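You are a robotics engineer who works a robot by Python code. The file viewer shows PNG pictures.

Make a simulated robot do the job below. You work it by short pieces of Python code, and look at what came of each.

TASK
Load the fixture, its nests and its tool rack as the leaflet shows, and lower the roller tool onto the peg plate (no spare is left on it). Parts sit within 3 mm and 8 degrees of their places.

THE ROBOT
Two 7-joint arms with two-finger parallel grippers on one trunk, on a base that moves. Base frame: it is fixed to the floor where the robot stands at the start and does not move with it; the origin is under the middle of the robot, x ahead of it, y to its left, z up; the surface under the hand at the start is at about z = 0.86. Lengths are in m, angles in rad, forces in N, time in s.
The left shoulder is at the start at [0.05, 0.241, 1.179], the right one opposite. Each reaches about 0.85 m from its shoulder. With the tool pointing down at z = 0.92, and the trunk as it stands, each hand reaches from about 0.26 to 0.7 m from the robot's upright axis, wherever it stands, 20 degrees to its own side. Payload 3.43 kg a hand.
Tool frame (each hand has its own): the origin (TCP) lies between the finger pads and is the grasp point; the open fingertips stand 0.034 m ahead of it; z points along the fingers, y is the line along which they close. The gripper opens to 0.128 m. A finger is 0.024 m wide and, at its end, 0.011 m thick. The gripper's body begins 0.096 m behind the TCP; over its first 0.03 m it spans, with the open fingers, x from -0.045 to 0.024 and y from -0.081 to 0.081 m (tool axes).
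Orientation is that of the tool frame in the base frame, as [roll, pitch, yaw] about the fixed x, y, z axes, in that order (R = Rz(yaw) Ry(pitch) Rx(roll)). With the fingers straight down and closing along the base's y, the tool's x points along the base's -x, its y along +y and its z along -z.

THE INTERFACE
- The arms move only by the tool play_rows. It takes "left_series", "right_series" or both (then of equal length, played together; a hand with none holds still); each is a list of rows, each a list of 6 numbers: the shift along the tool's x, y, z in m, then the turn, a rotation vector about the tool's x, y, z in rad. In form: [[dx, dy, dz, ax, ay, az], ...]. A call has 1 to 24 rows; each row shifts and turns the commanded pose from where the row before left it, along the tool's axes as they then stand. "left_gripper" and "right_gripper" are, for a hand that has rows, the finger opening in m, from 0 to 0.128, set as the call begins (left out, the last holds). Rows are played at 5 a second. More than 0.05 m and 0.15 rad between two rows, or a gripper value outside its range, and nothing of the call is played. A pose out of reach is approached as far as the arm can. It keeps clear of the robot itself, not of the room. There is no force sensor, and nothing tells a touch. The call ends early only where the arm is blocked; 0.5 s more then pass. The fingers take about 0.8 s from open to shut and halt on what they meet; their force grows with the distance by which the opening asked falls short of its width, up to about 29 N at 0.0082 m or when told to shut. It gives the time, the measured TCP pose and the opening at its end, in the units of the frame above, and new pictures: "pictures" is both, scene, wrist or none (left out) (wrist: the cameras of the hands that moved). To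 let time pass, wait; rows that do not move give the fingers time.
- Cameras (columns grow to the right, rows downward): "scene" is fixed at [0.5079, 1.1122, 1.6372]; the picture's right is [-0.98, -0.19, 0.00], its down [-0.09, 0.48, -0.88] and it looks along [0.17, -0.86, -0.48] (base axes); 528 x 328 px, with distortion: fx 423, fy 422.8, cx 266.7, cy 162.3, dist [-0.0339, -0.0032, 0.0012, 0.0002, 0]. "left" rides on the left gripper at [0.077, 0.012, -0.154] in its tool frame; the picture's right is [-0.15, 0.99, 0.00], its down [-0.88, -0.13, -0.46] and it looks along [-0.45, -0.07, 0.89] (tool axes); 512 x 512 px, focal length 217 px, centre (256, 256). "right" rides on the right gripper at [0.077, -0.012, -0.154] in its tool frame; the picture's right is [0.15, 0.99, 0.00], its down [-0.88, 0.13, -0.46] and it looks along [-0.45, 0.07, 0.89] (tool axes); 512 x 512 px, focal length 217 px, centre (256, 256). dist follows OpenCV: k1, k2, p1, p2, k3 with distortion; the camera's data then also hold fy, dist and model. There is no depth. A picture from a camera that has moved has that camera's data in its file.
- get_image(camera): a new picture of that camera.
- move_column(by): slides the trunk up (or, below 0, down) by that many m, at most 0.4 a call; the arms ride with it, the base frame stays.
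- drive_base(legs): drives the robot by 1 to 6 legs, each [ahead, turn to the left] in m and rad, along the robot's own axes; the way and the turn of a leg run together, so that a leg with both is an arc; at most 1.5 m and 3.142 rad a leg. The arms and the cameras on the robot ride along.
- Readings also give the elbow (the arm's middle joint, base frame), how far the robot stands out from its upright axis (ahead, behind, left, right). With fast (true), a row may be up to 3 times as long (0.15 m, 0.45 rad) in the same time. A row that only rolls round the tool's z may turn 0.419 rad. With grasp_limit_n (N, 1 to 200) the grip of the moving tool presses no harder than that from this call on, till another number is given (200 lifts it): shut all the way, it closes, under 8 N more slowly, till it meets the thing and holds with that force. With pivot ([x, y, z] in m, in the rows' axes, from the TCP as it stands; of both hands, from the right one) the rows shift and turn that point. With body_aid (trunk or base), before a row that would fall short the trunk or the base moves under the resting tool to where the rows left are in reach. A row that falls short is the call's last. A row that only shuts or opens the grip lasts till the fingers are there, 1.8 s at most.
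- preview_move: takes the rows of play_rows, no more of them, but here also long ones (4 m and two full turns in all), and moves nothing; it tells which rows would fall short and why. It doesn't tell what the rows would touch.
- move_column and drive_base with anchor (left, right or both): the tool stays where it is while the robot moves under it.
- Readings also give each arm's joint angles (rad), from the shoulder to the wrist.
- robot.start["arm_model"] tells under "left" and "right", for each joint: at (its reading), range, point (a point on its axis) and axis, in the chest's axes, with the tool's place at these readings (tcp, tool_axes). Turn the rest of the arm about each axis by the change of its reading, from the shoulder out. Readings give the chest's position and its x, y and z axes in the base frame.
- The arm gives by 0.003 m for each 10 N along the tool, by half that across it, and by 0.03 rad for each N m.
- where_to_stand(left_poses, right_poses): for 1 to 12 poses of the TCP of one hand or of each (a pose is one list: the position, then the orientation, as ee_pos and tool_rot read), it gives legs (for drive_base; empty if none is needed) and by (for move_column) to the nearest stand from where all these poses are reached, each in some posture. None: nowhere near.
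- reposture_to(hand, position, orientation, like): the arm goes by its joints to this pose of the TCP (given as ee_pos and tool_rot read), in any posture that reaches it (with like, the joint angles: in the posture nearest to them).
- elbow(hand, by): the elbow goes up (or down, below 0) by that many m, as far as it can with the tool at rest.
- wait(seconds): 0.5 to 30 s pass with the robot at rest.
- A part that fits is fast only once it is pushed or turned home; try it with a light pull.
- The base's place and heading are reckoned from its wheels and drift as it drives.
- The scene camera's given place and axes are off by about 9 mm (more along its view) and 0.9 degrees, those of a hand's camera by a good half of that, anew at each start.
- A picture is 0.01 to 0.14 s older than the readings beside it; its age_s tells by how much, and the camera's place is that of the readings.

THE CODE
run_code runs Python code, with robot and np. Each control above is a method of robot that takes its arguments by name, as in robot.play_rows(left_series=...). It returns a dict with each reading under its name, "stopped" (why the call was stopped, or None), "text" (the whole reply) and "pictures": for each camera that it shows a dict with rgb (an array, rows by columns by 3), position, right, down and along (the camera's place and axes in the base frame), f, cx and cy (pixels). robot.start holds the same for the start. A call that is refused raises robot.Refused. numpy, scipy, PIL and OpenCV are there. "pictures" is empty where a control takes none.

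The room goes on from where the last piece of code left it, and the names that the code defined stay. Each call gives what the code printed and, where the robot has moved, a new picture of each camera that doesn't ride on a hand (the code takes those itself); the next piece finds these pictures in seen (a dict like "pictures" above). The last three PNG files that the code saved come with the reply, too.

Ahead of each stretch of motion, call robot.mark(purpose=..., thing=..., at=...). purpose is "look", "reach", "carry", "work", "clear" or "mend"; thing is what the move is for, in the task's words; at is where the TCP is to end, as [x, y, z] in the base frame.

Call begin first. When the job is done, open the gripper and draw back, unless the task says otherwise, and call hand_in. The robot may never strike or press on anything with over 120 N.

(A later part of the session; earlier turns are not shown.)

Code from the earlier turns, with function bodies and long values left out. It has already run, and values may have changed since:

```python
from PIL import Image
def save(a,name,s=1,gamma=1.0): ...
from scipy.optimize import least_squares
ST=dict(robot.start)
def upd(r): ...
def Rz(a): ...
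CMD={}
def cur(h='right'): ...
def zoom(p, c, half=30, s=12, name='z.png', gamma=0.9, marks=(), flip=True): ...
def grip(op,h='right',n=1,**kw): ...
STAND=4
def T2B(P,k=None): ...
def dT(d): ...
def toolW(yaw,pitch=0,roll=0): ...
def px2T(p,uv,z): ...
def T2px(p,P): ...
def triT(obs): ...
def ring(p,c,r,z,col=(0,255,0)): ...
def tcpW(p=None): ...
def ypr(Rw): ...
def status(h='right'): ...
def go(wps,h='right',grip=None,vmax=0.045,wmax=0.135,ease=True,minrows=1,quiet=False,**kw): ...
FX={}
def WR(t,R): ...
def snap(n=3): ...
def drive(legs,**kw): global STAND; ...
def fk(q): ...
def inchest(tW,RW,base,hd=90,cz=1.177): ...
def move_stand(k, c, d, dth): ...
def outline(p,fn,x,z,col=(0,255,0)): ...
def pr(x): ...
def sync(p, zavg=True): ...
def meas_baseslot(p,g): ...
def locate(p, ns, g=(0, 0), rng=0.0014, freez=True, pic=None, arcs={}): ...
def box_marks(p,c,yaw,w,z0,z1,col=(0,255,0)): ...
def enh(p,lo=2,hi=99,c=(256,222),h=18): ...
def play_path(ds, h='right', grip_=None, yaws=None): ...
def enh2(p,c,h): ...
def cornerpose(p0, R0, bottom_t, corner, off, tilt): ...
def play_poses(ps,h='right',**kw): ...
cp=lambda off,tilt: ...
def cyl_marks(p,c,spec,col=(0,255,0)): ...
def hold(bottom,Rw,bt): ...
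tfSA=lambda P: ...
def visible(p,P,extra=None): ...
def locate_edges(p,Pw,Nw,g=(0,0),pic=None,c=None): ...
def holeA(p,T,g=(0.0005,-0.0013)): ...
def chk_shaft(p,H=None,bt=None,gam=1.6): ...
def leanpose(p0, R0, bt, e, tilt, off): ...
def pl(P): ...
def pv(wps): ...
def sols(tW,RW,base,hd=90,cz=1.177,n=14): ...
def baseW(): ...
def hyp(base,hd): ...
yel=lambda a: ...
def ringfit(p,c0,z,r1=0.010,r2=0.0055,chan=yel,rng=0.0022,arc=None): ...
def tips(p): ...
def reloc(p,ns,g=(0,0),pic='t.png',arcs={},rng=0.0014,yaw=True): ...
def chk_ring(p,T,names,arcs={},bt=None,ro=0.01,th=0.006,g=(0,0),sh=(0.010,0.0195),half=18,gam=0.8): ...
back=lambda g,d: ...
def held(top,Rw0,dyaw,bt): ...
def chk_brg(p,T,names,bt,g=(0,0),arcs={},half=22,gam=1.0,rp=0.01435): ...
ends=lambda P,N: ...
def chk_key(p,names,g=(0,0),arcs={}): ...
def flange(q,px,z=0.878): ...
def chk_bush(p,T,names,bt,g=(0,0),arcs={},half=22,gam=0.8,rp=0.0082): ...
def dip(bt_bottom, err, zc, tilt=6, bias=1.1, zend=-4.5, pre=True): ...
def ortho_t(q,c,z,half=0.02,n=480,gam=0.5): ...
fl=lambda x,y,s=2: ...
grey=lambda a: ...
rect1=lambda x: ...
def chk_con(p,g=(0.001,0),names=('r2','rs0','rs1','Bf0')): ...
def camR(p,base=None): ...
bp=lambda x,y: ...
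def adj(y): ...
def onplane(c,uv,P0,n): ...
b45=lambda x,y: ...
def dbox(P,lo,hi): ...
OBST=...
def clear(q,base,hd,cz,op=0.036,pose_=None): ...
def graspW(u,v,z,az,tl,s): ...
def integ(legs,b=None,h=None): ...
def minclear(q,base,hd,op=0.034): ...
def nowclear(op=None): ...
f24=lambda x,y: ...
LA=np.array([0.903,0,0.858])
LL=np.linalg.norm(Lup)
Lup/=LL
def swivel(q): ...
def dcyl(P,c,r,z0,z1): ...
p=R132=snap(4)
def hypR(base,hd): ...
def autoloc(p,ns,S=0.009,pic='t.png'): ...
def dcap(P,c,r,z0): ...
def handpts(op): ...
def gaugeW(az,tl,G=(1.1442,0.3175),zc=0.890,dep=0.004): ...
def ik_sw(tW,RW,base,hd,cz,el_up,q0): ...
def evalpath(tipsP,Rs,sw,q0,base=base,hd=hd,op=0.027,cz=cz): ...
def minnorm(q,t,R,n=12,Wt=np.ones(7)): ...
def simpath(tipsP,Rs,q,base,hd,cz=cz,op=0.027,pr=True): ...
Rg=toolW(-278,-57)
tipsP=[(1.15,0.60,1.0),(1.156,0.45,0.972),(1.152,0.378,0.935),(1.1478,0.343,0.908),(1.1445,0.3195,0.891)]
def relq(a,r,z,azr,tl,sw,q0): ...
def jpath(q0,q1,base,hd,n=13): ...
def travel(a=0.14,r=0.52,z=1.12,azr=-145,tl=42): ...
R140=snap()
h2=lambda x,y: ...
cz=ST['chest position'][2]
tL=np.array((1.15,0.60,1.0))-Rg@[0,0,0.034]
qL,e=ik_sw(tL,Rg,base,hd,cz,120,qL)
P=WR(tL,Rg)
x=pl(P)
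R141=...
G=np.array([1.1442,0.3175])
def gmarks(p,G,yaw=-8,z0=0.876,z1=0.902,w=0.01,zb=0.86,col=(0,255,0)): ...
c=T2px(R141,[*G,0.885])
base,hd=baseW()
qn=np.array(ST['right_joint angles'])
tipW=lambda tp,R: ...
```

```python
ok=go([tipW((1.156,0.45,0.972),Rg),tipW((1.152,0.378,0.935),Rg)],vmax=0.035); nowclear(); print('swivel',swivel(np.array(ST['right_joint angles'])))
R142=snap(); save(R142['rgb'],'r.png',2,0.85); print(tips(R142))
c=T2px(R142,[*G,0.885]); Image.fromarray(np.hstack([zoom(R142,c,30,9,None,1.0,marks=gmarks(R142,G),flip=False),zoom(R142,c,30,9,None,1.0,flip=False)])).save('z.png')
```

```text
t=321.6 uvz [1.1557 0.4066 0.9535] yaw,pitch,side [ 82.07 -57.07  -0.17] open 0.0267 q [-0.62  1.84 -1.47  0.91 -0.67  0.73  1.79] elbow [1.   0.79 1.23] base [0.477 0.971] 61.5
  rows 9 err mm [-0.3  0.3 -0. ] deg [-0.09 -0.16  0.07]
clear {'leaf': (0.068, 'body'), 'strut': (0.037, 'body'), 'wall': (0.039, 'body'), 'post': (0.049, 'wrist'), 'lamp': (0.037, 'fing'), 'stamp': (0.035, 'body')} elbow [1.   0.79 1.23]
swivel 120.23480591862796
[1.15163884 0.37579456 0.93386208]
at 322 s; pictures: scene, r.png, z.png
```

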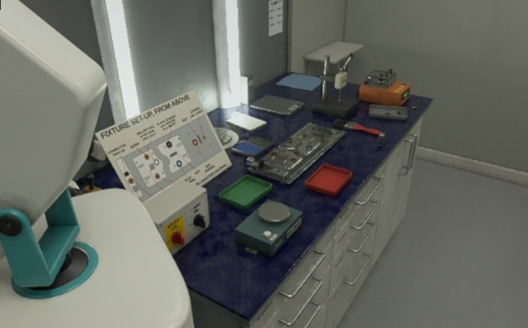

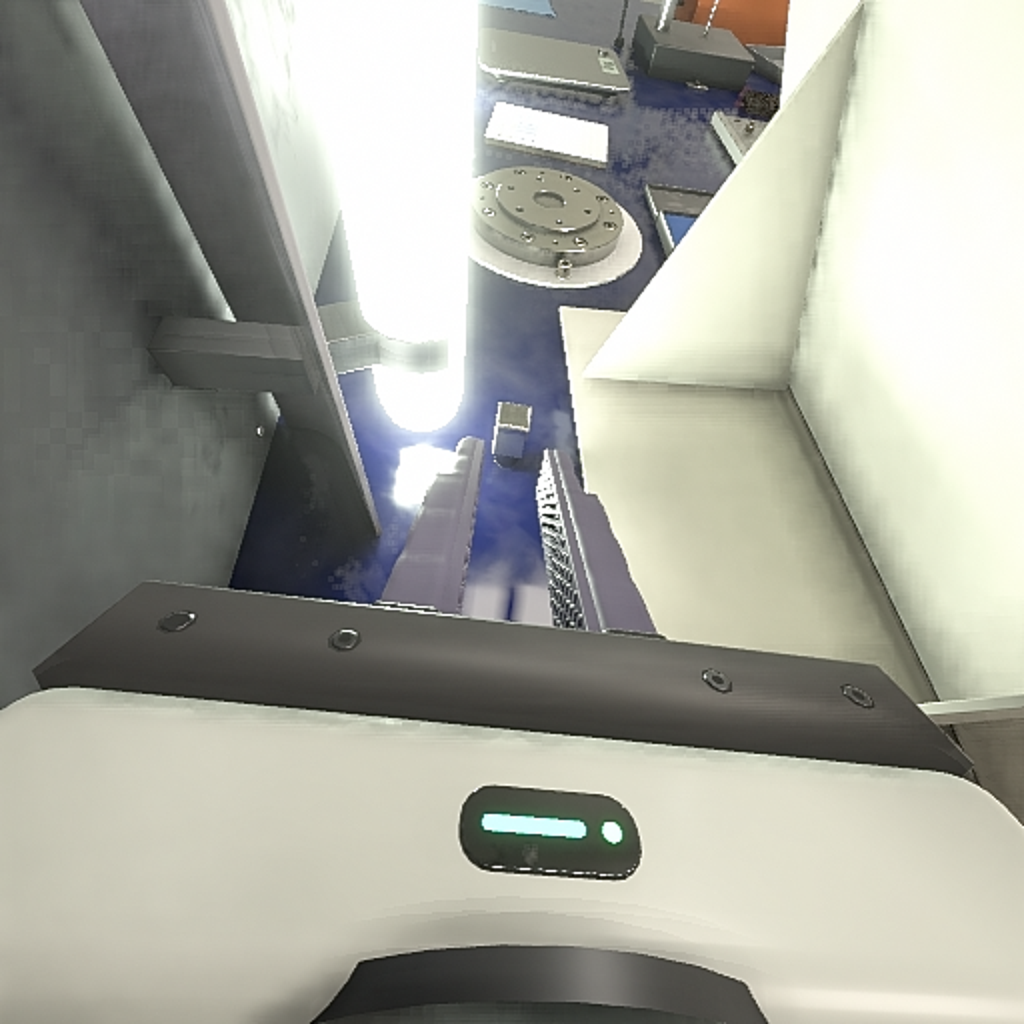

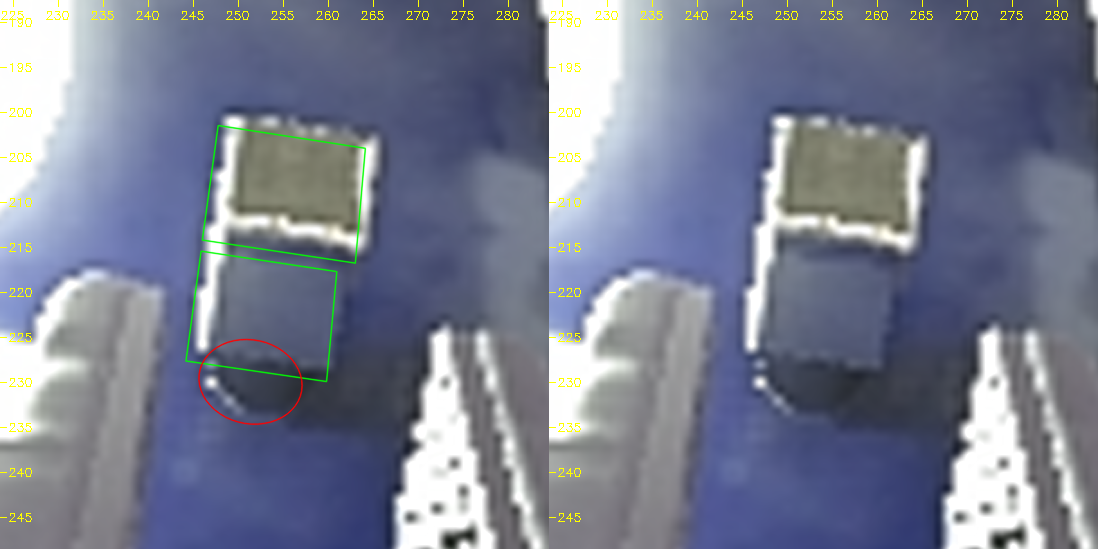

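```python
def gfit(obs,x0):
    # x: u,v,yaw,z1,z0,w ; obs: (picture,kind,su,sv,px)
    def f(x):
        r=[]
        for p,kind,a,b,px in obs:
            Q=Rz(np.radians(x[2]))
            P=Q@[a*x[5],b*x[5],0]+[x[0],x[1],x[3] if kind=='t' else x[4]] if kind!='p' else Q@[0,0.0078,0]+[x[0],x[1],0.8595]
            r+=list(T2px(p,P)-px)
        return np.r_[r,(x[5]-0.0098)/0.001]
    s=least_squares(f,x0,x_scale=[1e-3,1e-3,1,1e-3,1e-3,1e-3]); print(s.x.round(4),s.fun.round(1)); return s.x
obs=[(R142,'t',1,-1,(248.6,200.3)),(R142,'t',-1,-1,(265.2,202.6)),(R142,'t',-1,1,(264.0,215.3)),(R142,'t',1,1,(247.2,212.8)),(R142,'b',1,1,(245.7,226.6)),(R142,'b',-1,1,(260.6,228.6)),(R142,'p',0,0,(252,233.8)),
     (R141,'t',1,-1,(238.3,138.6)),(R141,'t',-1,-1,(248.6,140)),(R141,'t',-1,1,(247.6,146)),(R141,'t',1,1,(237.2,144.3)),(R141,'b',1,1,(237,156.7)),(R141,'b',-1,1,(246.2,158)),(R141,'p',0,0,(242,163.3))]
x=gfit(obs,[1.143,0.3155,-8,0.902,0.876,0.01])
x2=gfit(obs[:7],x)
tube=lambda p,c,r,z0:[ring(p,np.r_[c,z],r,z,(255,0,0)) for z in(z0,z0+0.02,z0+0.06,z0+0.1)]
Image.fromarray(np.hstack([zoom(p,c,60,4,None,3.0,marks=tube(p,[1.198,0.31],0.0235,0.908),flip=False) for p,c in((R141,(215,100)),(R142,(215,165)))])).save('z.png')
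```

```text
[ 1.1431  0.3153 -6.976   0.9014  0.8748  0.0099] [-0.1  0.3 -0.6  0.3 -0.2  0.1 -0.1  0.3 -0.5  0.3 -0.1  0.3 -0.4 -0.3
  0.8 -0.6  0.4 -0.3  0.6 -0.2  0.8 -0.2  0.3 -0.4  0.7 -0.2 -0.4 -0.5
  0.1]
[ 1.1428  0.3158 -7.2652  0.9025  0.8761  0.0099] [ 0.2  0.  -0.2  0.1  0.1 -0.1  0.2  0.  -0.3 -0.   0.2  0.1 -0.2 -0.
  0.1]
at 322 s; pictures: z.png
```

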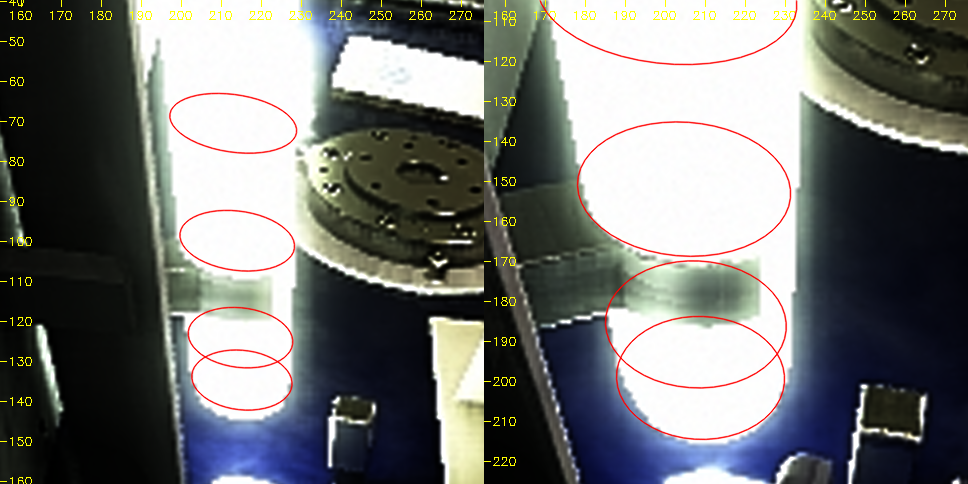

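```python
G=np.array([1.1429,0.3157]); OBST['lamp']=lambda P:np.minimum(dbox(P,[1.2195,0.24,0.86],[1.3,0.372,2.2]),dcap(P,np.array([1.1965,0.308]),0.0235,0.908))
p=snap(); print(tips(p),tips(R142),dT(p['tcp'][0]-p['tcp_read'][0])*1000,dT(p['tcp'][0]-cur()[0])*1000, ypr(tcpW(p)[1]))
print(T2px(p,[*G,0.902]),T2px(R142,[*G,0.902]))
Rg=toolW(-277.3,-57); dG=np.array([np.cos(np.radians(-97.3)),np.sin(np.radians(-97.3)),0])
tipG=np.r_[G,0.891]+0.003*dG
path=[tipG-0.03*Rg[:,2]+[0,0,0.001],tipG]
qs=simpath(path,[Rg]*2,np.array(ST['right_joint angles']),base,hd,cz,op=0.028)
print(pv([tipW(tp,Rg) for tp in path]))
```

```text
[1.15163884 0.37579456 0.93386208] [1.15163884 0.37579456 0.93386208] [-0.15716884 -2.53105143 -1.13023942] [-0.4703377  -2.1837348  -1.14796661] [ 82.16 -57.02  -0.1 ]
[256.23765361 207.8494185 ] [256.23765361 207.8494185 ]
   [1.146 0.338 0.908] sw 124 q [-0.59  1.68 -1.56  0.73 -0.58  0.71  1.7 ] {'strut': (0.019, 'body'), 'lamp': (0.01, 'fing'), 'stamp': (0.036, 'wrist')}
   [1.143 0.313 0.891] sw 128 q [-0.6   1.54 -1.61  0.52 -0.46  0.75  1.61] {'leaf': (0.026, 'fore'), 'strut': (0.016, 'body'), 'lamp': (0.002, 'fing'), 'stamp': (0.036, 'wrist')}
OK
at 322 s; pictures: scene
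```

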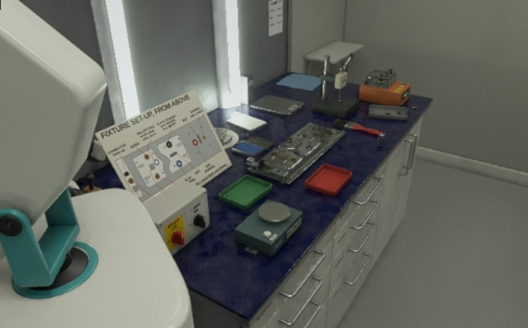

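```python
sync(p,zavg=False)
Rg=toolW(-276.5,-57); dG=np.array([np.cos(np.radians(-96.5)),np.sin(np.radians(-96.5)),0])
tipG=np.r_[G,0.891]+0.0015*dG+[-0.0005,0,0]
path=[tipG-0.03*Rg[:,2]+[0,0,0.001],tipG]
qs=simpath(path,[Rg]*2,np.array(ST['right_joint angles']),base,hd,cz,op=0.028)
ok=go([tipW(tp,Rg) for tp in path],vmax=0.016); nowclear(0.028); print('swivel',swivel(np.array(ST['right_joint angles'])))
R143=snap(); save(R143['rgb'],'r.png',2,0.85); print(tips(R143),tipG)
c=T2px(R143,[*G,0.89]); Image.fromarray(np.hstack([zoom(R143,c,45,6,None,1.3,marks=gmarks(R143,G,-7.2),flip=False),zoom(R143,c,45,6,None,1.3,flip=False)])).save('z.png')
```

```text
[1.145 0.339 0.908] sw 124 q [-0.59  1.7  -1.56  0.78 -0.6   0.68  1.72] {'strut': (0.017, 'body'), 'lamp': (0.012, 'fing'), 'stamp': (0.036, 'wrist')}
   [1.142 0.314 0.891] sw 127 q [-0.6   1.57 -1.61  0.58 -0.48  0.71  1.63] {'leaf': (0.026, 'fore'), 'strut': (0.014, 'body'), 'lamp': (0.004, 'fing'), 'stamp': (0.035, 'wrist')}
t=323.2 uvz [1.147  0.3438 0.9107] yaw,pitch,side [ 83.19 -56.95   0.17] open 0.0267 q [-0.6   1.56 -1.58  0.55 -0.5   0.74  1.63] elbow [0.98 0.74 1.16] base [0.477 0.971] 61.5
  rows 7 err mm [1.6 1.3 1.2] deg [ 0.07  0.17 -0.31]
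clear {'leaf': (0.029, 'fore'), 'strut': (0.018, 'body'), 'wall': (0.051, 'body'), 'lamp': (0.004, 'fing'), 'stamp': (0.034, 'wrist')} elbow [0.98 0.74 1.16]
swivel 126.0996174848602
[1.14314796 0.31657428 0.89212321] [1.1422302  0.31420964 0.891     ]
at 323 s; pictures: scene, r.png, z.png
```

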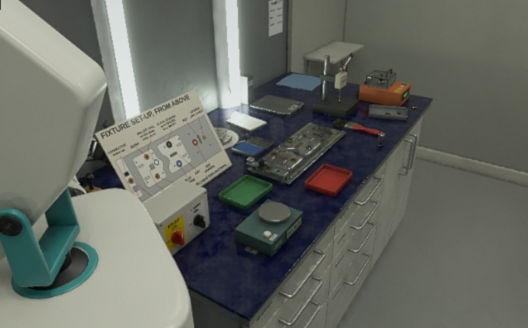

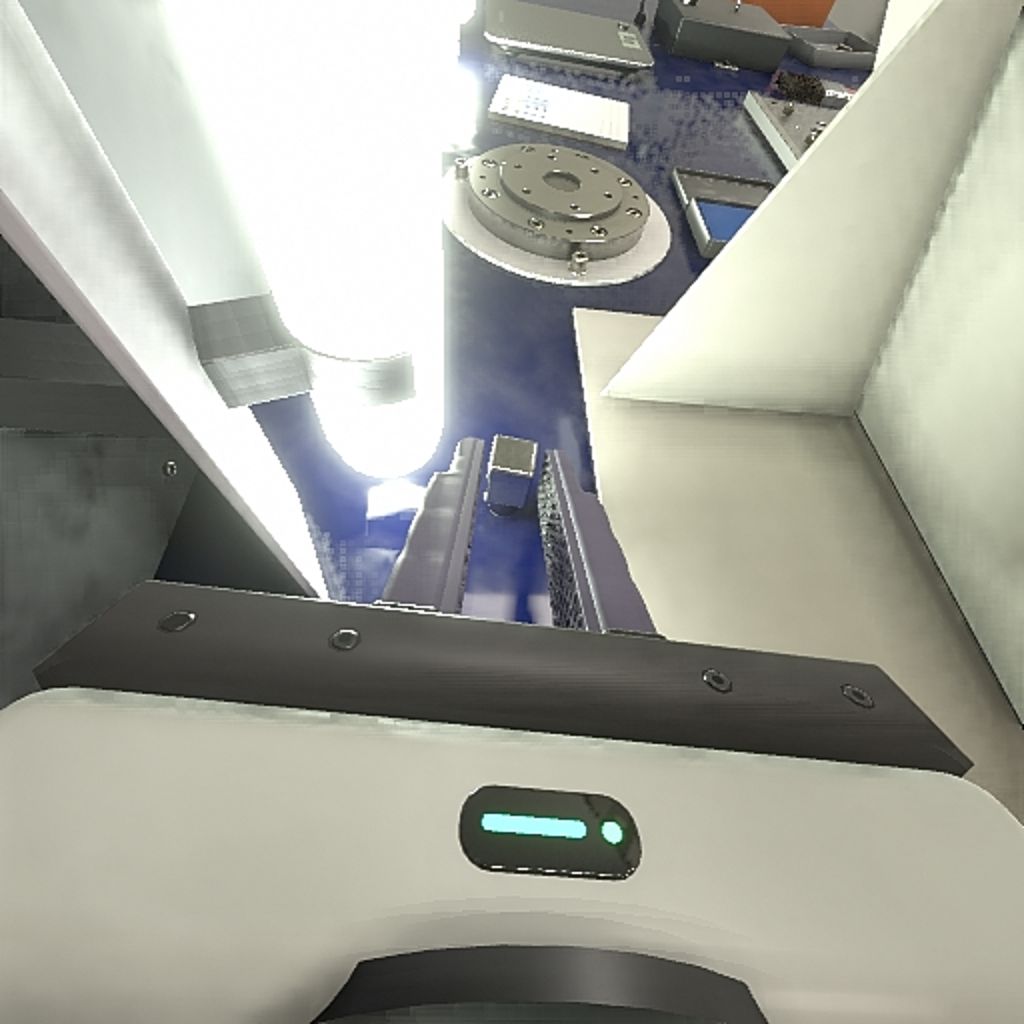

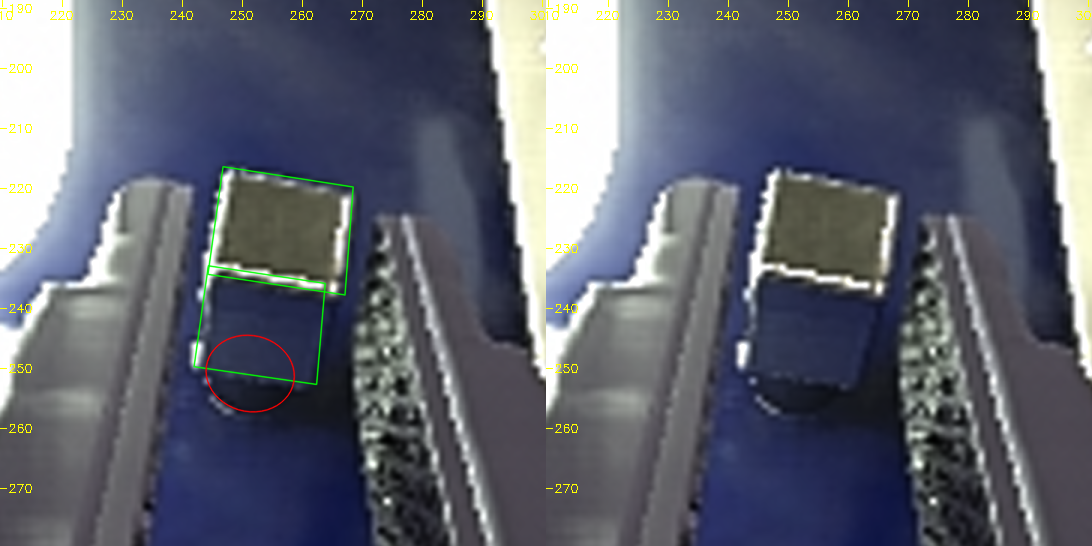

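```python
play_path([Rg[:,2]*0.0012+[-0.0003,0,0]])
grip(0.0)
R144=snap(); print(tips(R144),ypr(tcpW(R144)[1]))
c=T2px(R144,[*G,0.89]); Image.fromarray(np.hstack([zoom(R144,c,34,8,None,1.3,marks=gmarks(R144,G,-6.8),flip=False),zoom(R144,c,34,8,None,1.0,flip=False)])).save('z.png')
```

```text
t=323.7 uvz [1.1455 0.3422 0.9102] yaw,pitch,side [ 83.29 -56.95   0.11] open 0.0267 q [-0.6   1.55 -1.58  0.54 -0.49  0.74  1.62] elbow [0.97 0.74 1.16] base [0.477 0.971] 61.5
  err mm [0.5 0.7 1.3]
opening 0.0189 t 324.5
[1.14203367 0.31419516 0.88962398] [ 83.22 -56.82   0.19]
at 325 s; pictures: scene, z.png
```

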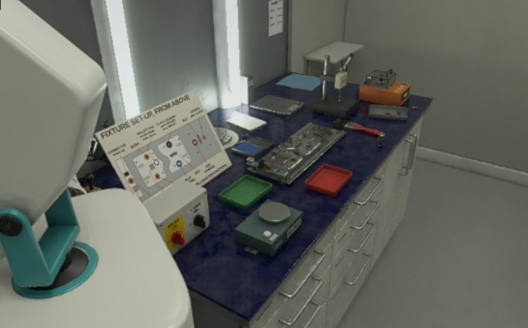

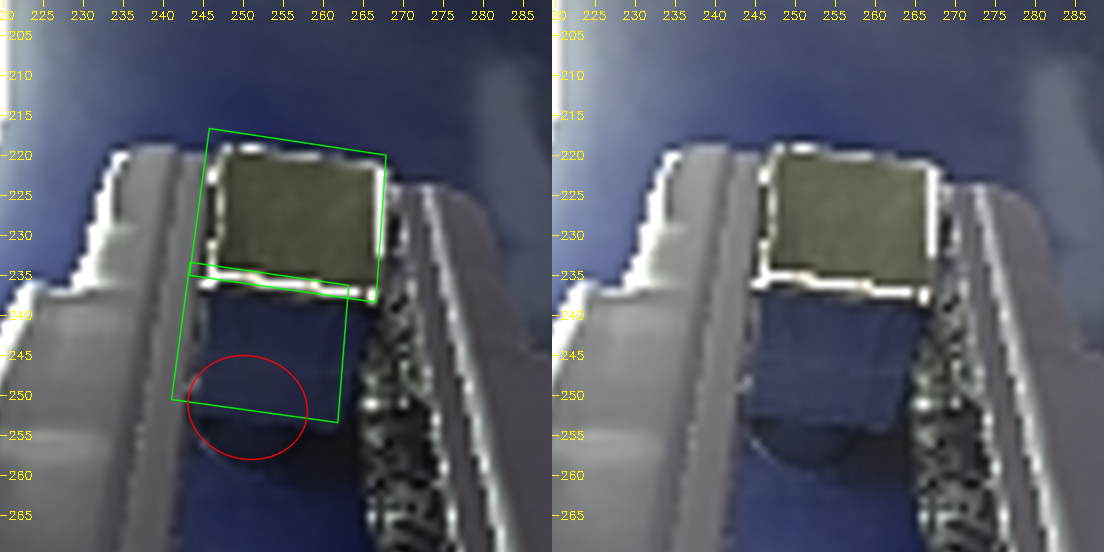

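```python
robot.mark(purpose="carry",thing="plug gauge",at=[float(x) for x in T2B([0.7021,0.183,0.932])])
outP=[(1.1435,0.321,0.903),(1.152,0.378,0.95),(1.155,0.45,0.99),(1.145,0.60,1.025)]
qs=simpath(outP,[Rg]*4,np.array(ST['right_joint angles']),base,hd,cz,op=0.02)
wps=[tipW(tp,Rg) for tp in outP]+[tipW((1.08,0.73,1.06),toolW(-272,-50)),travel(0.12,0.52,1.12,-150,45)]
print(pv(wps[:4])); print(pv(wps))
```

```text
[1.144 0.321 0.903] sw 128 q [-0.61  1.63 -1.6   0.65 -0.49  0.69  1.63] {'leaf': (0.029, 'fore'), 'strut': (0.019, 'body'), 'lamp': (0.01, 'fing')}
   [1.152 0.378 0.95 ] sw 124 q [-0.64  1.9  -1.51  0.98 -0.6   0.67  1.74] {'strut': (0.036, 'body')}
   [1.155 0.45  0.99 ] sw 123 q [-0.7   2.15 -1.42  1.24 -0.64  0.7   1.82] {}
   [1.145 0.6   1.025] sw 122 q [-0.79  2.54 -1.22  1.55 -0.61  0.83  1.97] {}
OK
OK
at 325 s; pictures: scene
```

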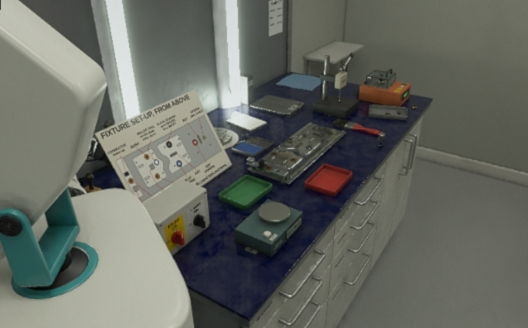

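```python
ok=go(wps,vmax=0.035); nowclear(); print('swivel',swivel(np.array(ST['right_joint angles'])))
R145=snap(); save(R145['rgb'],'r.png',2,0.85)
Image.fromarray(np.hstack([zoom(p,(256,238),34,8,None,1.0,flip=False) for p in(R144,R145)])).save('z.png')
```

```text
t=328.7 uvz [0.992  0.8309 1.1195] yaw,pitch,side [ 9.120e+01 -4.492e+01 -6.000e-02] open 0.0188 q [ 0.31  2.48 -0.5   2.19 -1.16  1.82  2.71] elbow [0.86 0.76 1.41] base [0.477 0.971] 61.5
  rows 19 err mm [ 0.4  2.4 -0.5] deg [ 0.08 -0.06 -0.28]
clear {} elbow [0.86 0.76 1.41]
swivel 45.118067807161964
at 329 s; pictures: scene, r.png, z.png
```

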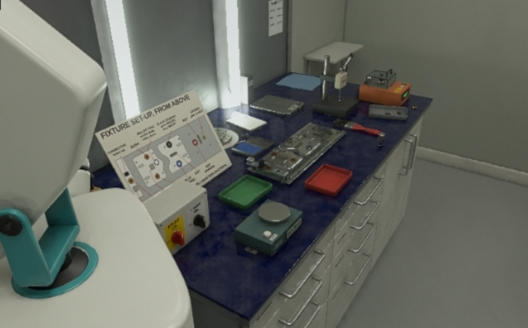

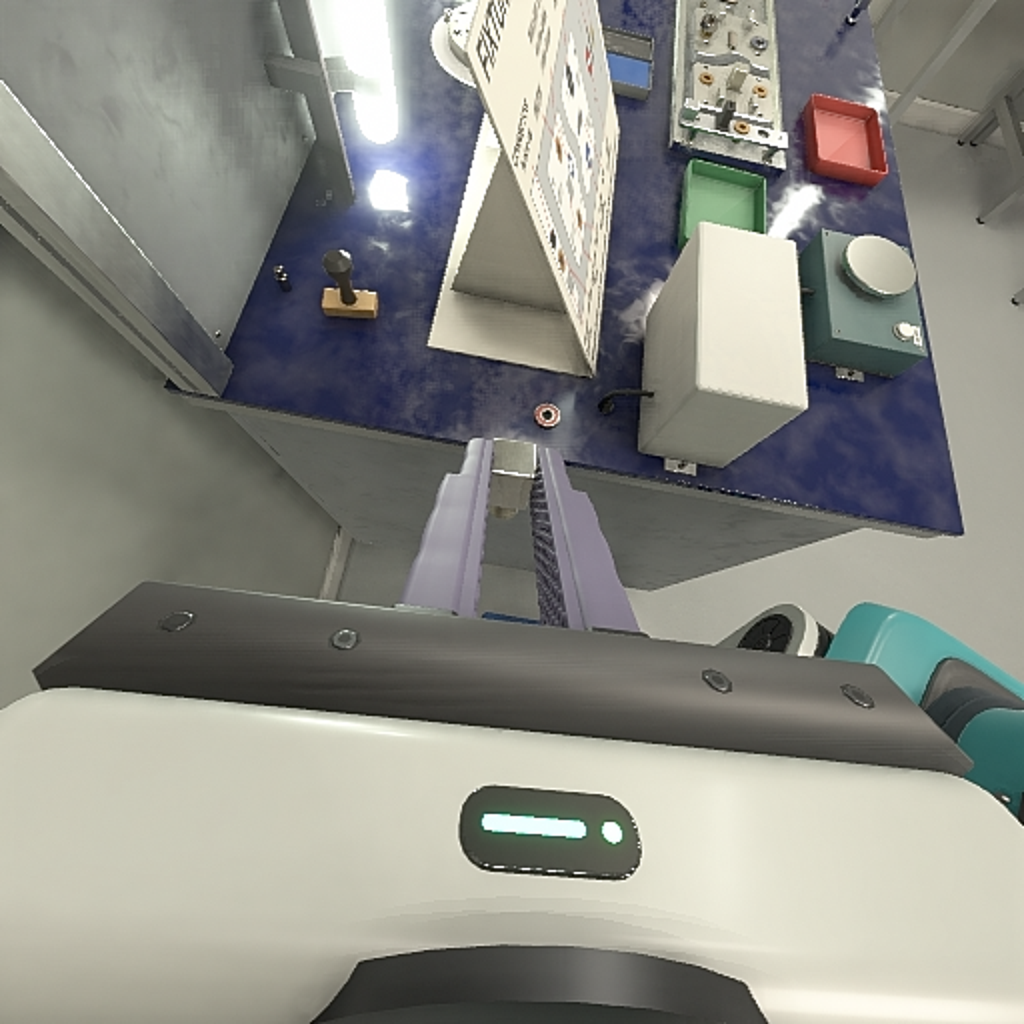

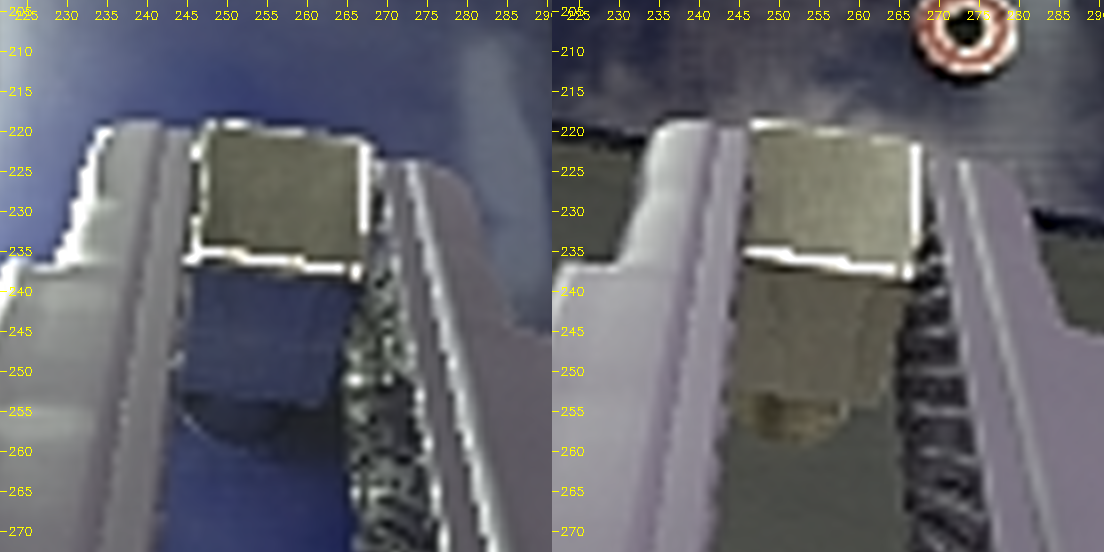

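```python
b,h=baseW(); legs=[[0,float(np.radians(-h))],[-0.178,0],[-0.3456,1.571],[-0.47,0]]; integ(legs)
r=drive(legs); print(r['stopped'])
R146=snap(); save(R146['rgb'],'r.png',2,0.85)
```

```text
-> [0.477 0.971] 0.0
  -> [0.299 0.971] 0.0
  -> [0.079 0.751] 90.0
  -> [0.08  0.281] 90.0
t=339.5 uvz [0.6119 0.3995 1.1195] yaw,pitch,side [ 1.2195e+02 -4.5150e+01  6.0000e-02] open 0.0188 q [ 0.31  2.48 -0.5   2.2  -1.16  1.82  2.72] elbow [0.54 0.27 1.41] base [0.098 0.254] 92.4
None
at 340 s; pictures: scene, r.png
```

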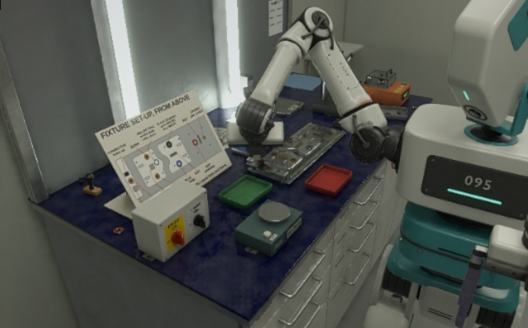

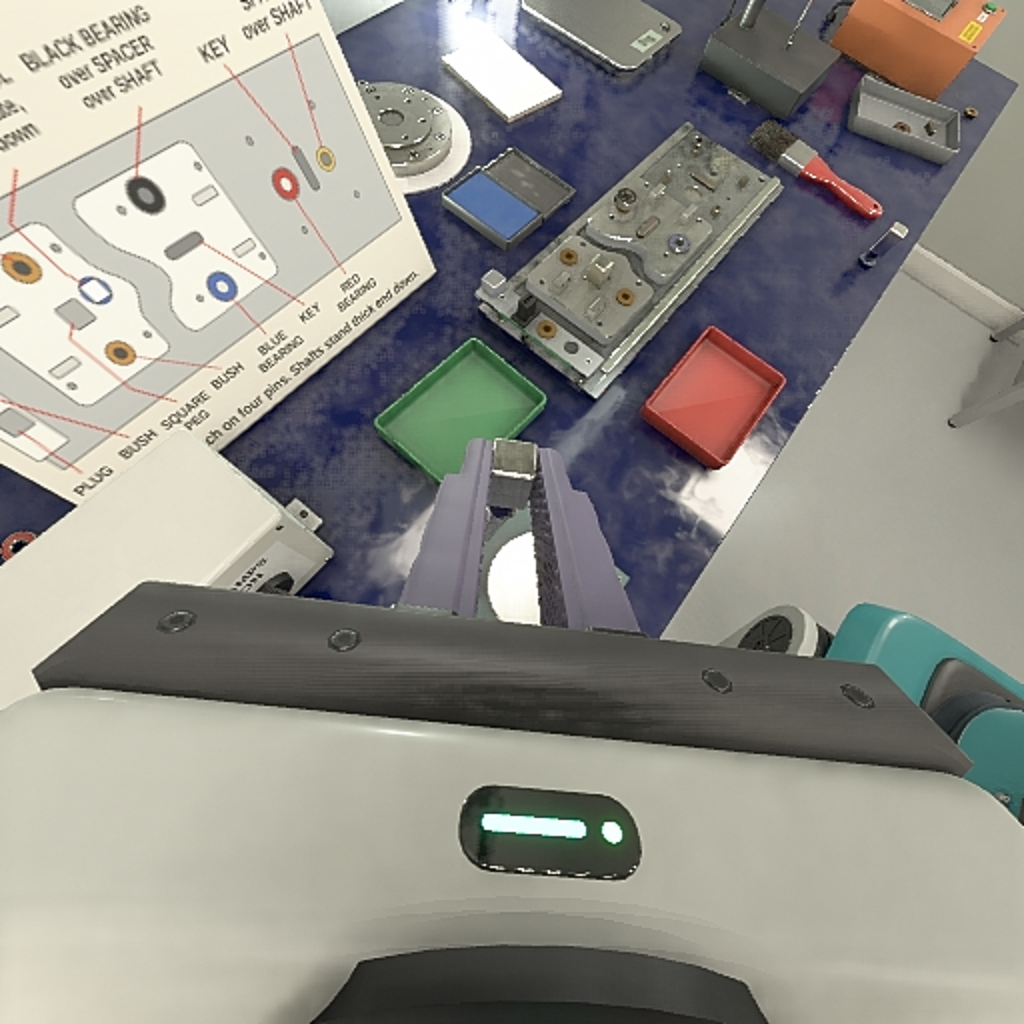

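```python
def fitstand(p,prs,apply=True):
    A=np.array([px2T(p,px,M[2])[:2] for px,M in prs]); B=np.array([M[:2] for px,M in prs]); a,b=A-A.mean(0),B-B.mean(0)
    th=np.arctan2((a[:,0]*b[:,1]-a[:,1]*b[:,0]).sum(),(a*b).sum()); d=B.mean(0)-A.mean(0)
    print('shift',(d*1000).round(1),'deg',round(np.degrees(th),2),'res',((b-a@Rz(th)[:2,:2].T)*1000).round(1).tolist())
    if apply: move_stand(p['stand'],A.mean(0),d,th)
up=lambda k,dz:FX[k][0]+[0,0,dz]
fitstand(R146,[(h2(546,329),up('r1',0.003)),(h2(625,297),up('Bbn',0.003)),(h2(568,257),up('Bbf',0.003)),(h2(679,244),FX['blue'][0]),(h2(571,347),FX['r2'][0])]); status()
for k in FX: print(k,np.round(FX[k][0],4),FX[k][1:])
# gauge in hand, from R144 (standing on the table at the grasp)
obs=[(R144,'t',1,-1,(246.6,218.4)),(R144,'t',-1,-1,(268,221.3)),(R144,'t',-1,1,(266.7,238.3)),(R144,'t',1,1,(244.6,235.7)),(R144,'b',-1,1,(262.6,254.3)),(R144,'p',0,0,(251.7,259))]
x=gfit(obs,[1.143,0.3155,-6,0.902,0.876,0.01])
t,R=tcpW(R144); print('bottom in tool',R.T@(np.array([x[0],x[1],0.8595])-t),R.T@(np.array([*G,0.8595])-t))
```

```text
shift [3.3 9. ] deg 0.4 res [[0.1, -0.2], [-0.7, 1.3], [-0.3, -0.3], [0.6, -2.3], [0.4, 1.6]]
t=339.5 uvz [0.6128 0.4077 1.1195] yaw,pitch,side [ 1.2235e+02 -4.5150e+01  6.0000e-02] open 0.0188 q [ 0.31  2.48 -0.5   2.2  -1.16  1.82  2.72] elbow [0.54 0.28 1.41] base [0.1   0.259] 92.8
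f0 [0.7809 0.0995 0.8795] [0.0065, 1]
f1 [0.7798 0.02   0.8795] [0.0065, 1]
f2 [ 0.7789 -0.0413  0.8795] [0.0065, 1]
f3 [ 0.7774 -0.1217  0.8795] [0.0065, 1]
f4 [ 0.7738 -0.1799  0.8795] [0.0065, 1]
f5 [ 0.7716 -0.2598  0.8795] [0.0065, 1]
n0 [0.699  0.102  0.8795] [0.0065, 1]
n1 [0.6975 0.0215 0.8795] [0.0065, 1]
n2 [ 0.6964 -0.0404  0.8795] [0.0065, 1]
n3 [ 0.6955 -0.1207  0.8795] [0.0065, 1]
n4 [ 0.692  -0.1788  0.8795] [0.0065, 1]
n5 [ 0.6904 -0.2589  0.8795] [0.0065, 1]
big [ 0.7335 -0.1885  0.873 ] [0.0143, 0]
sh [ 0.7325 -0.2465  0.873 ] [0.006, 1]
r1 [0.7344 0.1572 0.9   ] [0.008, 1]
r2 [0.7021 0.1563 0.9002] [0.008, 1]
Bn0 [0.6981 0.1024 0.891 ] [0.0034, 1]
Bf0 [0.7814 0.1012 0.891 ] [0.0034, 1]
Bn1 [0.6971 0.0209 0.891 ] [0.0034, 1]
Bf1 [0.78   0.0204 0.891 ] [0.0034, 1]
Bbn [0.6972 0.0515 0.891 ] [0.0108, 1]
Bbf [0.7803 0.0503 0.891 ] [0.008, 1]
Af3 [ 0.7787 -0.1233  0.891 ] [np.float64(0.0032172269712523165), 1]
An3 [ 0.6957 -0.1222  0.891 ] [np.float64(0.003176186593186135), 1]
Af2 [ 0.7799 -0.0422  0.891 ] [np.float64(0.0035608614329608137), 1]
An2 [ 0.6963 -0.0408  0.891 ] [np.float64(0.003170236919020061), 1]
Ash [ 0.7799 -0.0676  0.891 ] [np.float64(0.006034211128986594), 1]
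Abig [ 0.694  -0.0669  0.891 ] [np.float64(0.014380828448340955), 1]
s1 [ 0.776 -0.219  0.873] [0.0028, 1]
s2 [ 0.692 -0.218  0.873] [0.0028, 1]
q0 [0.7286 0.0611 0.891 ] [0.0026, 1]
q1 [0.7484 0.0596 0.891 ] [0.0026, 1]
q2 [0.7279 0.041  0.891 ] [0.0026, 1]
q3 [0.748  0.0408 0.891 ] [0.0026, 1]
rs0 [0.796  0.1563 0.9   ] (0.0018, 1)
rs1 [0.678  0.1577 0.9   ] (0.0018, 1)
bF [0.7803 0.0505 0.8935] (0.0048, 1)
bR [0.7346 0.1573 0.9025] (0.0048, 1)
blue [ 0.6943 -0.0669  0.8955] (0.006, 1)
[ 1.142   0.3164 -5.4244  0.9014  0.8744  0.0096] [ 0.2 -0.1 -0.1 -0.2  0.5  0.4  0.4  0.2 -0.4 -0.1 -0.9 -0.2 -0.2]
bottom in tool [-0.02642299  0.00019366  0.04863599] [-0.0260846  -0.00078209  0.04914765]
at 340 s; pictures: none, as the robot has not moved
```

```python
GBt=np.array([-0.0263,0.0,0.0488]); Rp=toolW(88.5,-56.8); r2=FX['r2'][0]
base,hd=baseW(); q=np.array(ST['right_joint angles'])
for b_ in(r2+[-0.02,0.06,0.07],r2+[0,0,0.01],r2+[0,0,-0.016]):
    a,b=inchest(b_-Rp@GBt,Rp,base,hd,cz); q=minnorm(q,a,b); print(q.round(2),round(swivel(q)),minclear(q,base,hd,0.02))
wps=[hold(r2+[-0.02,0.06,0.07],Rp,GBt),hold(r2+[0,0,0.010],Rp,GBt)]; s=pv(wps); print(s)
if s=='OK':
    go(wps); R147=snap(); save(R147['rgb'],'r.png',2,0.85)
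```

```text
[ 0.32  2.35 -1.27  1.97 -1.3   1.62  2.83] 60 ('box', (0.122, 'wrist'), 0.205, array([0.57, 0.27, 1.37]))
[ 0.34  2.25 -1.54  1.91 -1.42  1.4   2.82] 68 ('box', (0.095, 'wrist'), 0.158, array([0.59, 0.27, 1.35]))
[ 0.34  2.18 -1.56  1.89 -1.44  1.37  2.87] 69 ('box', (0.077, 'wrist'), 0.145, array([0.61, 0.28, 1.33]))
OK
t=341.8 uvz [0.7013 0.1851 0.9595] yaw,pitch,side [ 8.843e+01 -5.695e+01  8.000e-02] open 0.0188 q [ 0.34  2.25 -1.53  1.92 -1.42  1.4   2.83] elbow [0.59 0.27 1.34] base [0.1   0.258] 92.8
  rows 9 err mm [-1.5  2.4  0.5] deg [-0.15  0.09 -0.07]
at 342 s; pictures: scene, r.png
```

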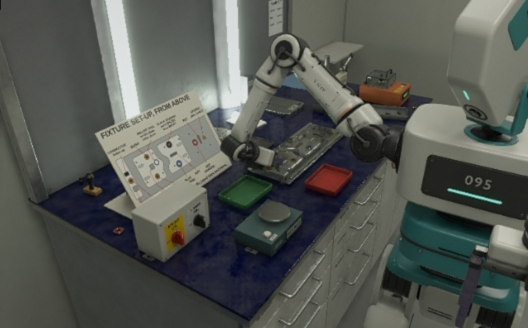

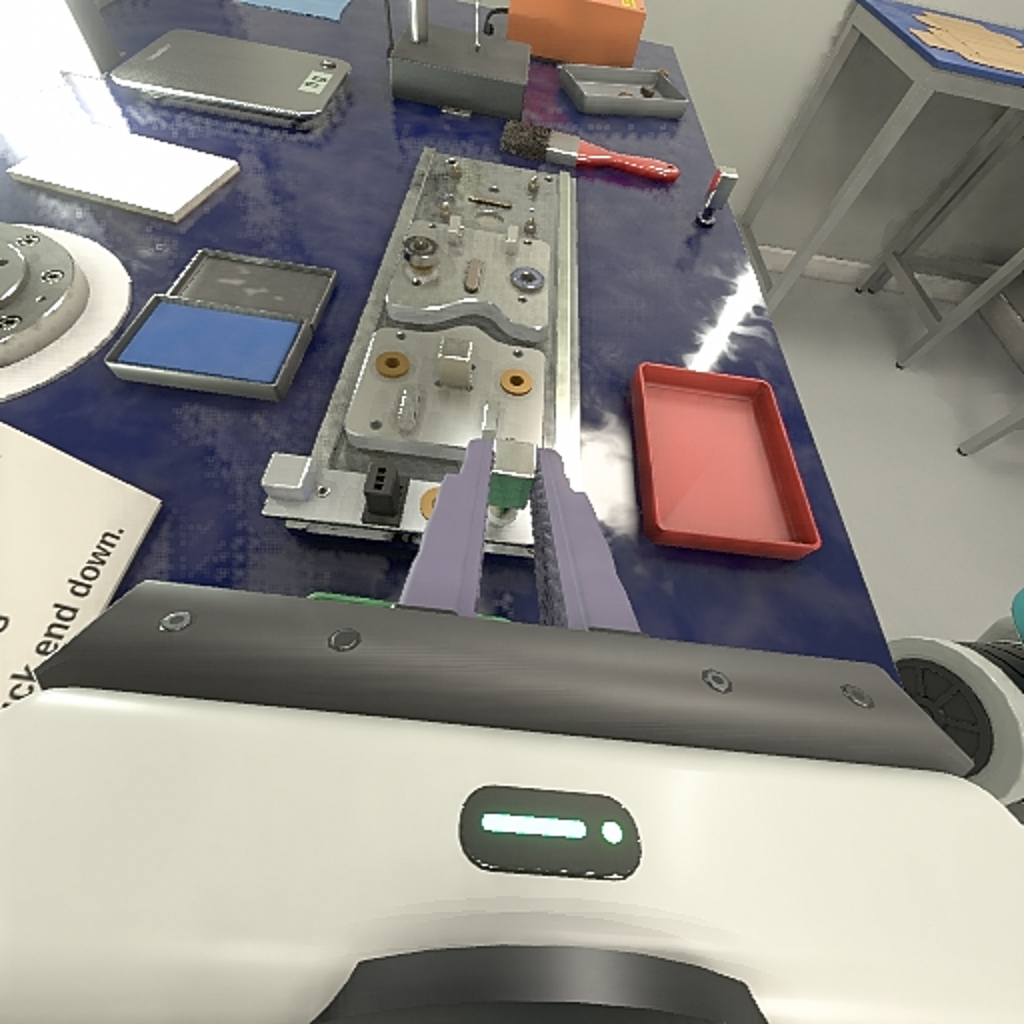

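```python
def chk_gauge(p,names=('bF','Bf0','Bn1','Bf1','rs0','blue'),H=None):
    f=locate(p,list(names),pic='t.png',rng=0.0016); t,R=tcpW(p); P=t+R@GBt; Hh=f(r2) if H is None else H
    print('rel',((P-Hh)*1000).round(1),'H',Hh.round(4),'tcp-cmd',(dT(p['tcp'][0]-cur()[0])*1000).round(1),ypr(R))
    c=T2px(p,P); mk=[ring(p,Hh,0.00825,Hh[2],(255,0,0)),ring(p,P,0.0078,P[2])]
    Image.fromarray(np.hstack([zoom(p,c,18,14,None,1.6,marks=mk,flip=False),zoom(p,c,18,14,None,1.6,flip=False)])).save('z.png'); return P,Hh
P,H=chk_gauge(R147)
```

```text
locate [-0.32 -2.43 -0.53] yaw 0.22 res px [ 0.1  0.6 -0.3 -0.2  0.2 -0.   0.2  0.2 -0.1 -0.  -0.1 -0.5]
rel [-0.7  2.8 11.1] H [0.7014 0.1537 0.8997] tcp-cmd [-1.3  0.2  0.5] [ 88.63 -56.92   0.17]
at 342 s; pictures: t.png, z.png
```

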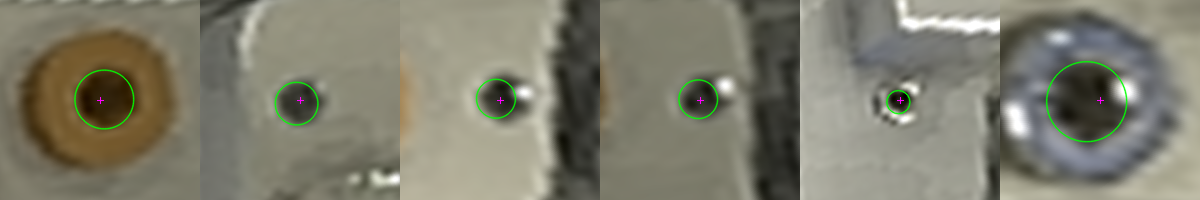

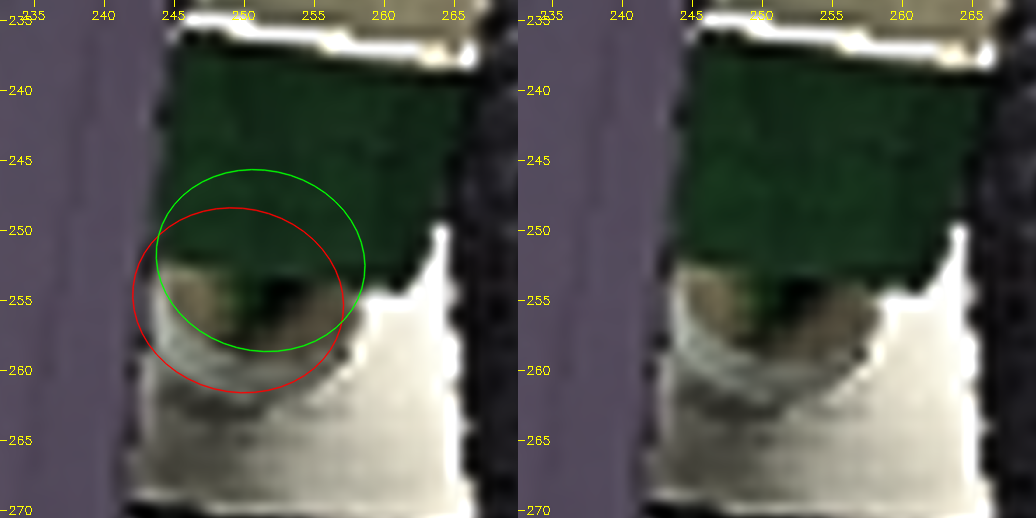

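```python
play_path([[-0.0004,-0.0018,-0.005],[-0.0006,-0.0025,-0.008]])
R148=snap(); P,H=chk_gauge(R148)
```

```text
t=342.6 uvz [0.7013 0.1816 0.9511] yaw,pitch,side [ 8.854e+01 -5.695e+01  8.000e-02] open 0.0188 q [ 0.33  2.23 -1.54  1.91 -1.43  1.38  2.84] elbow [0.6  0.27 1.34] base [0.1   0.258] 92.8
  err mm [-0.9  1.3  0.1]
locate [-0.02 -1.63 -0.23] yaw 0.27 res px [ 0.1  0.6 -0.1  0.3  0.5  0.2  0.1 -0.1 -0.1 -0.7 -0.5 -1. ]
rel [-0.7 -0.2  1.8] H [0.7016 0.1544 0.9   ] tcp-cmd [-0.6  0.5 -0.5] [ 88.64 -56.89   0.1 ]
at 343 s; pictures: scene, t.png, z.png
```

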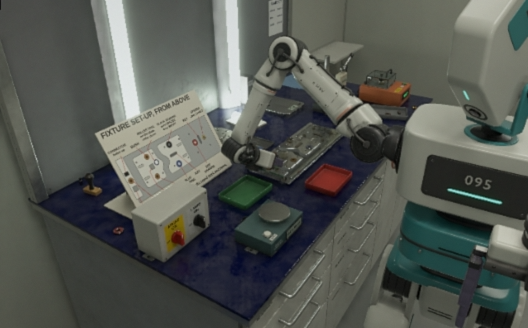

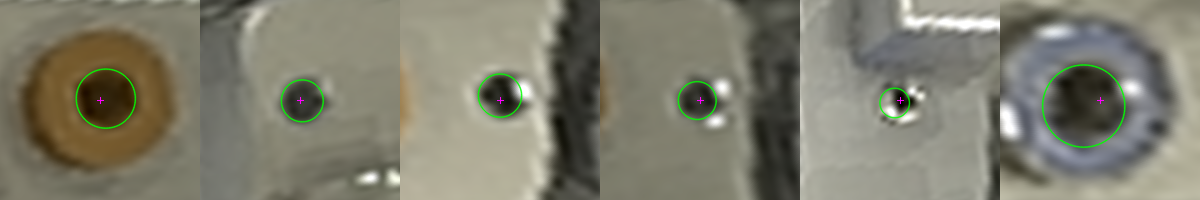

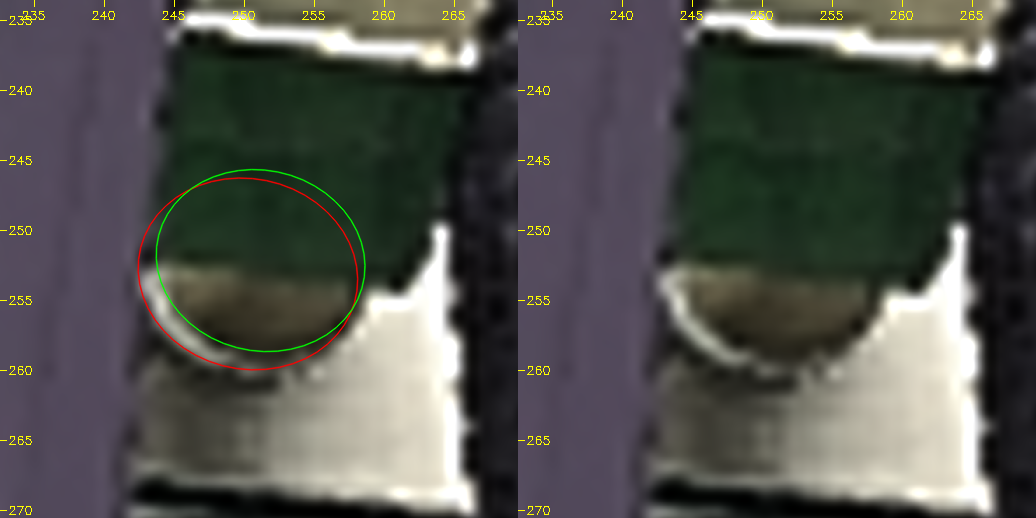

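```python
robot.mark(purpose="carry",thing="plug gauge",at=[float(x) for x in T2B([0.702,0.182,0.934])])
L=dip(GBt,(-0.55,-0.25),-1.6,tilt=5,bias=0.8,zend=-5.0)
R149=snap(); P,H=chk_gauge(R149)
```

```text
t=344.6 uvz [0.7022 0.1809 0.945 ] yaw,pitch,side [ 88.32 -56.95   0.11] open 0.0188 q [ 0.32  2.21 -1.55  1.89 -1.42  1.37  2.85] elbow [0.6  0.28 1.33] base [0.1   0.258] 92.8
  err mm [-0.8  0.3  0.6]
locate [-0.25 -2.    0.19] yaw -0.09 res px [-0.2  0.7 -1.   0.1  0.2  0.3 -0.2  0.   0.6 -1.9  0.1 -0.6]
rel [-0.8 -0.9 -4.9] H [0.702  0.1544 0.9004] tcp-cmd [-0.9 -0.6 -0.2] [ 8.826e+01 -5.688e+01  8.000e-02]
at 345 s; pictures: scene, t.png, z.png
```

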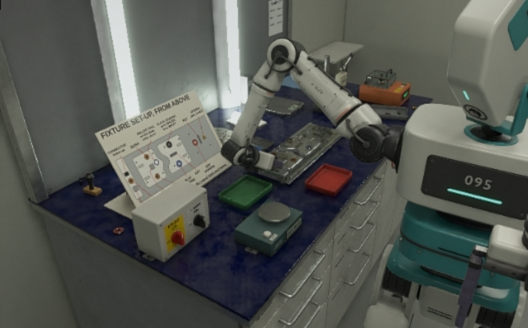

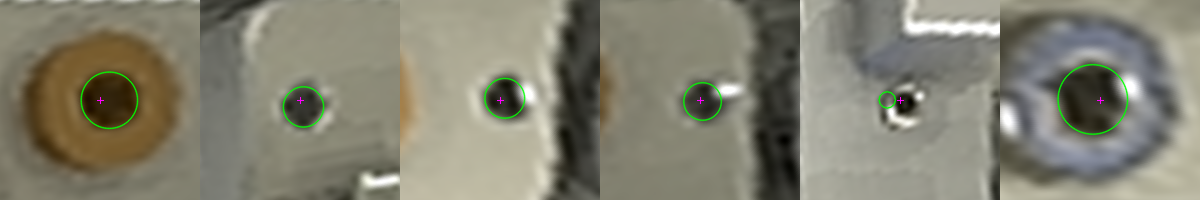

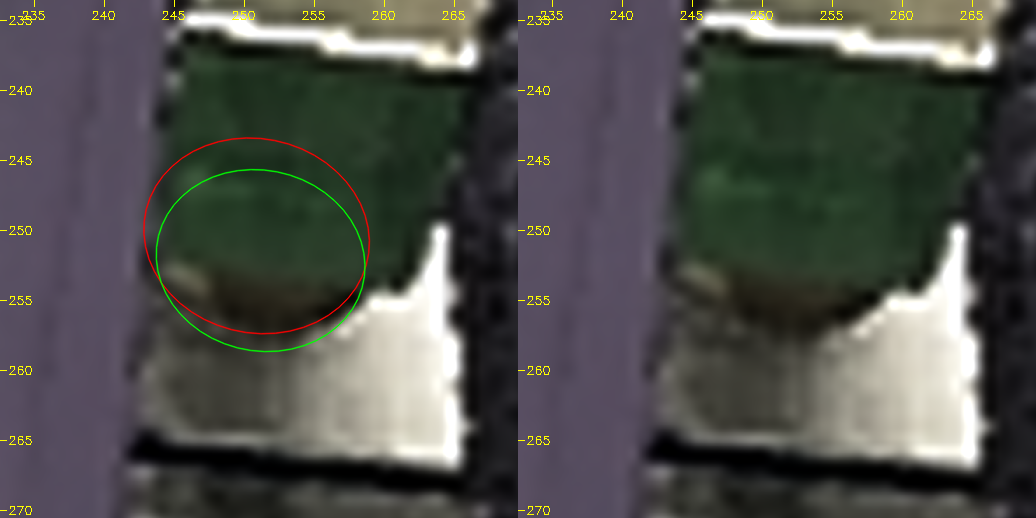

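```python
play_path([[-0.0001,0.0001,-0.002],[-0.0002,0.0003,-0.005],[-0.0002,0.0004,-0.0075],[-0.0002,0.0004,-0.009]])
R150=snap(); P,H=chk_gauge(R150); zoom(R150,(250,235),60,8,'r.png',1.0,flip=False);
```

```text
t=345.5 uvz [0.7022 0.1827 0.9361] yaw,pitch,side [ 8.829e+01 -5.684e+01  2.000e-02] open 0.0188 q [ 0.34  2.18 -1.56  1.88 -1.44  1.37  2.86] elbow [0.61 0.28 1.33] base [0.1   0.258] 92.8
  err mm [-0.7  1.7  0.7]
locate [-0.5   1.13  2.01] yaw 0.13 res px [-0.5  1.3  0.1 -0.5  0.3  0.7 -0.5  0.6  0.1 -0.3  0.1 -0.3]
rel [ -0.4  -3.  -14.4] H [0.7013 0.1573 0.9023] tcp-cmd [-1.1 -0.2  1.2] [ 8.834e+01 -5.683e+01  4.000e-02]
at 346 s; pictures: scene, t.png, z.png, r.png
```

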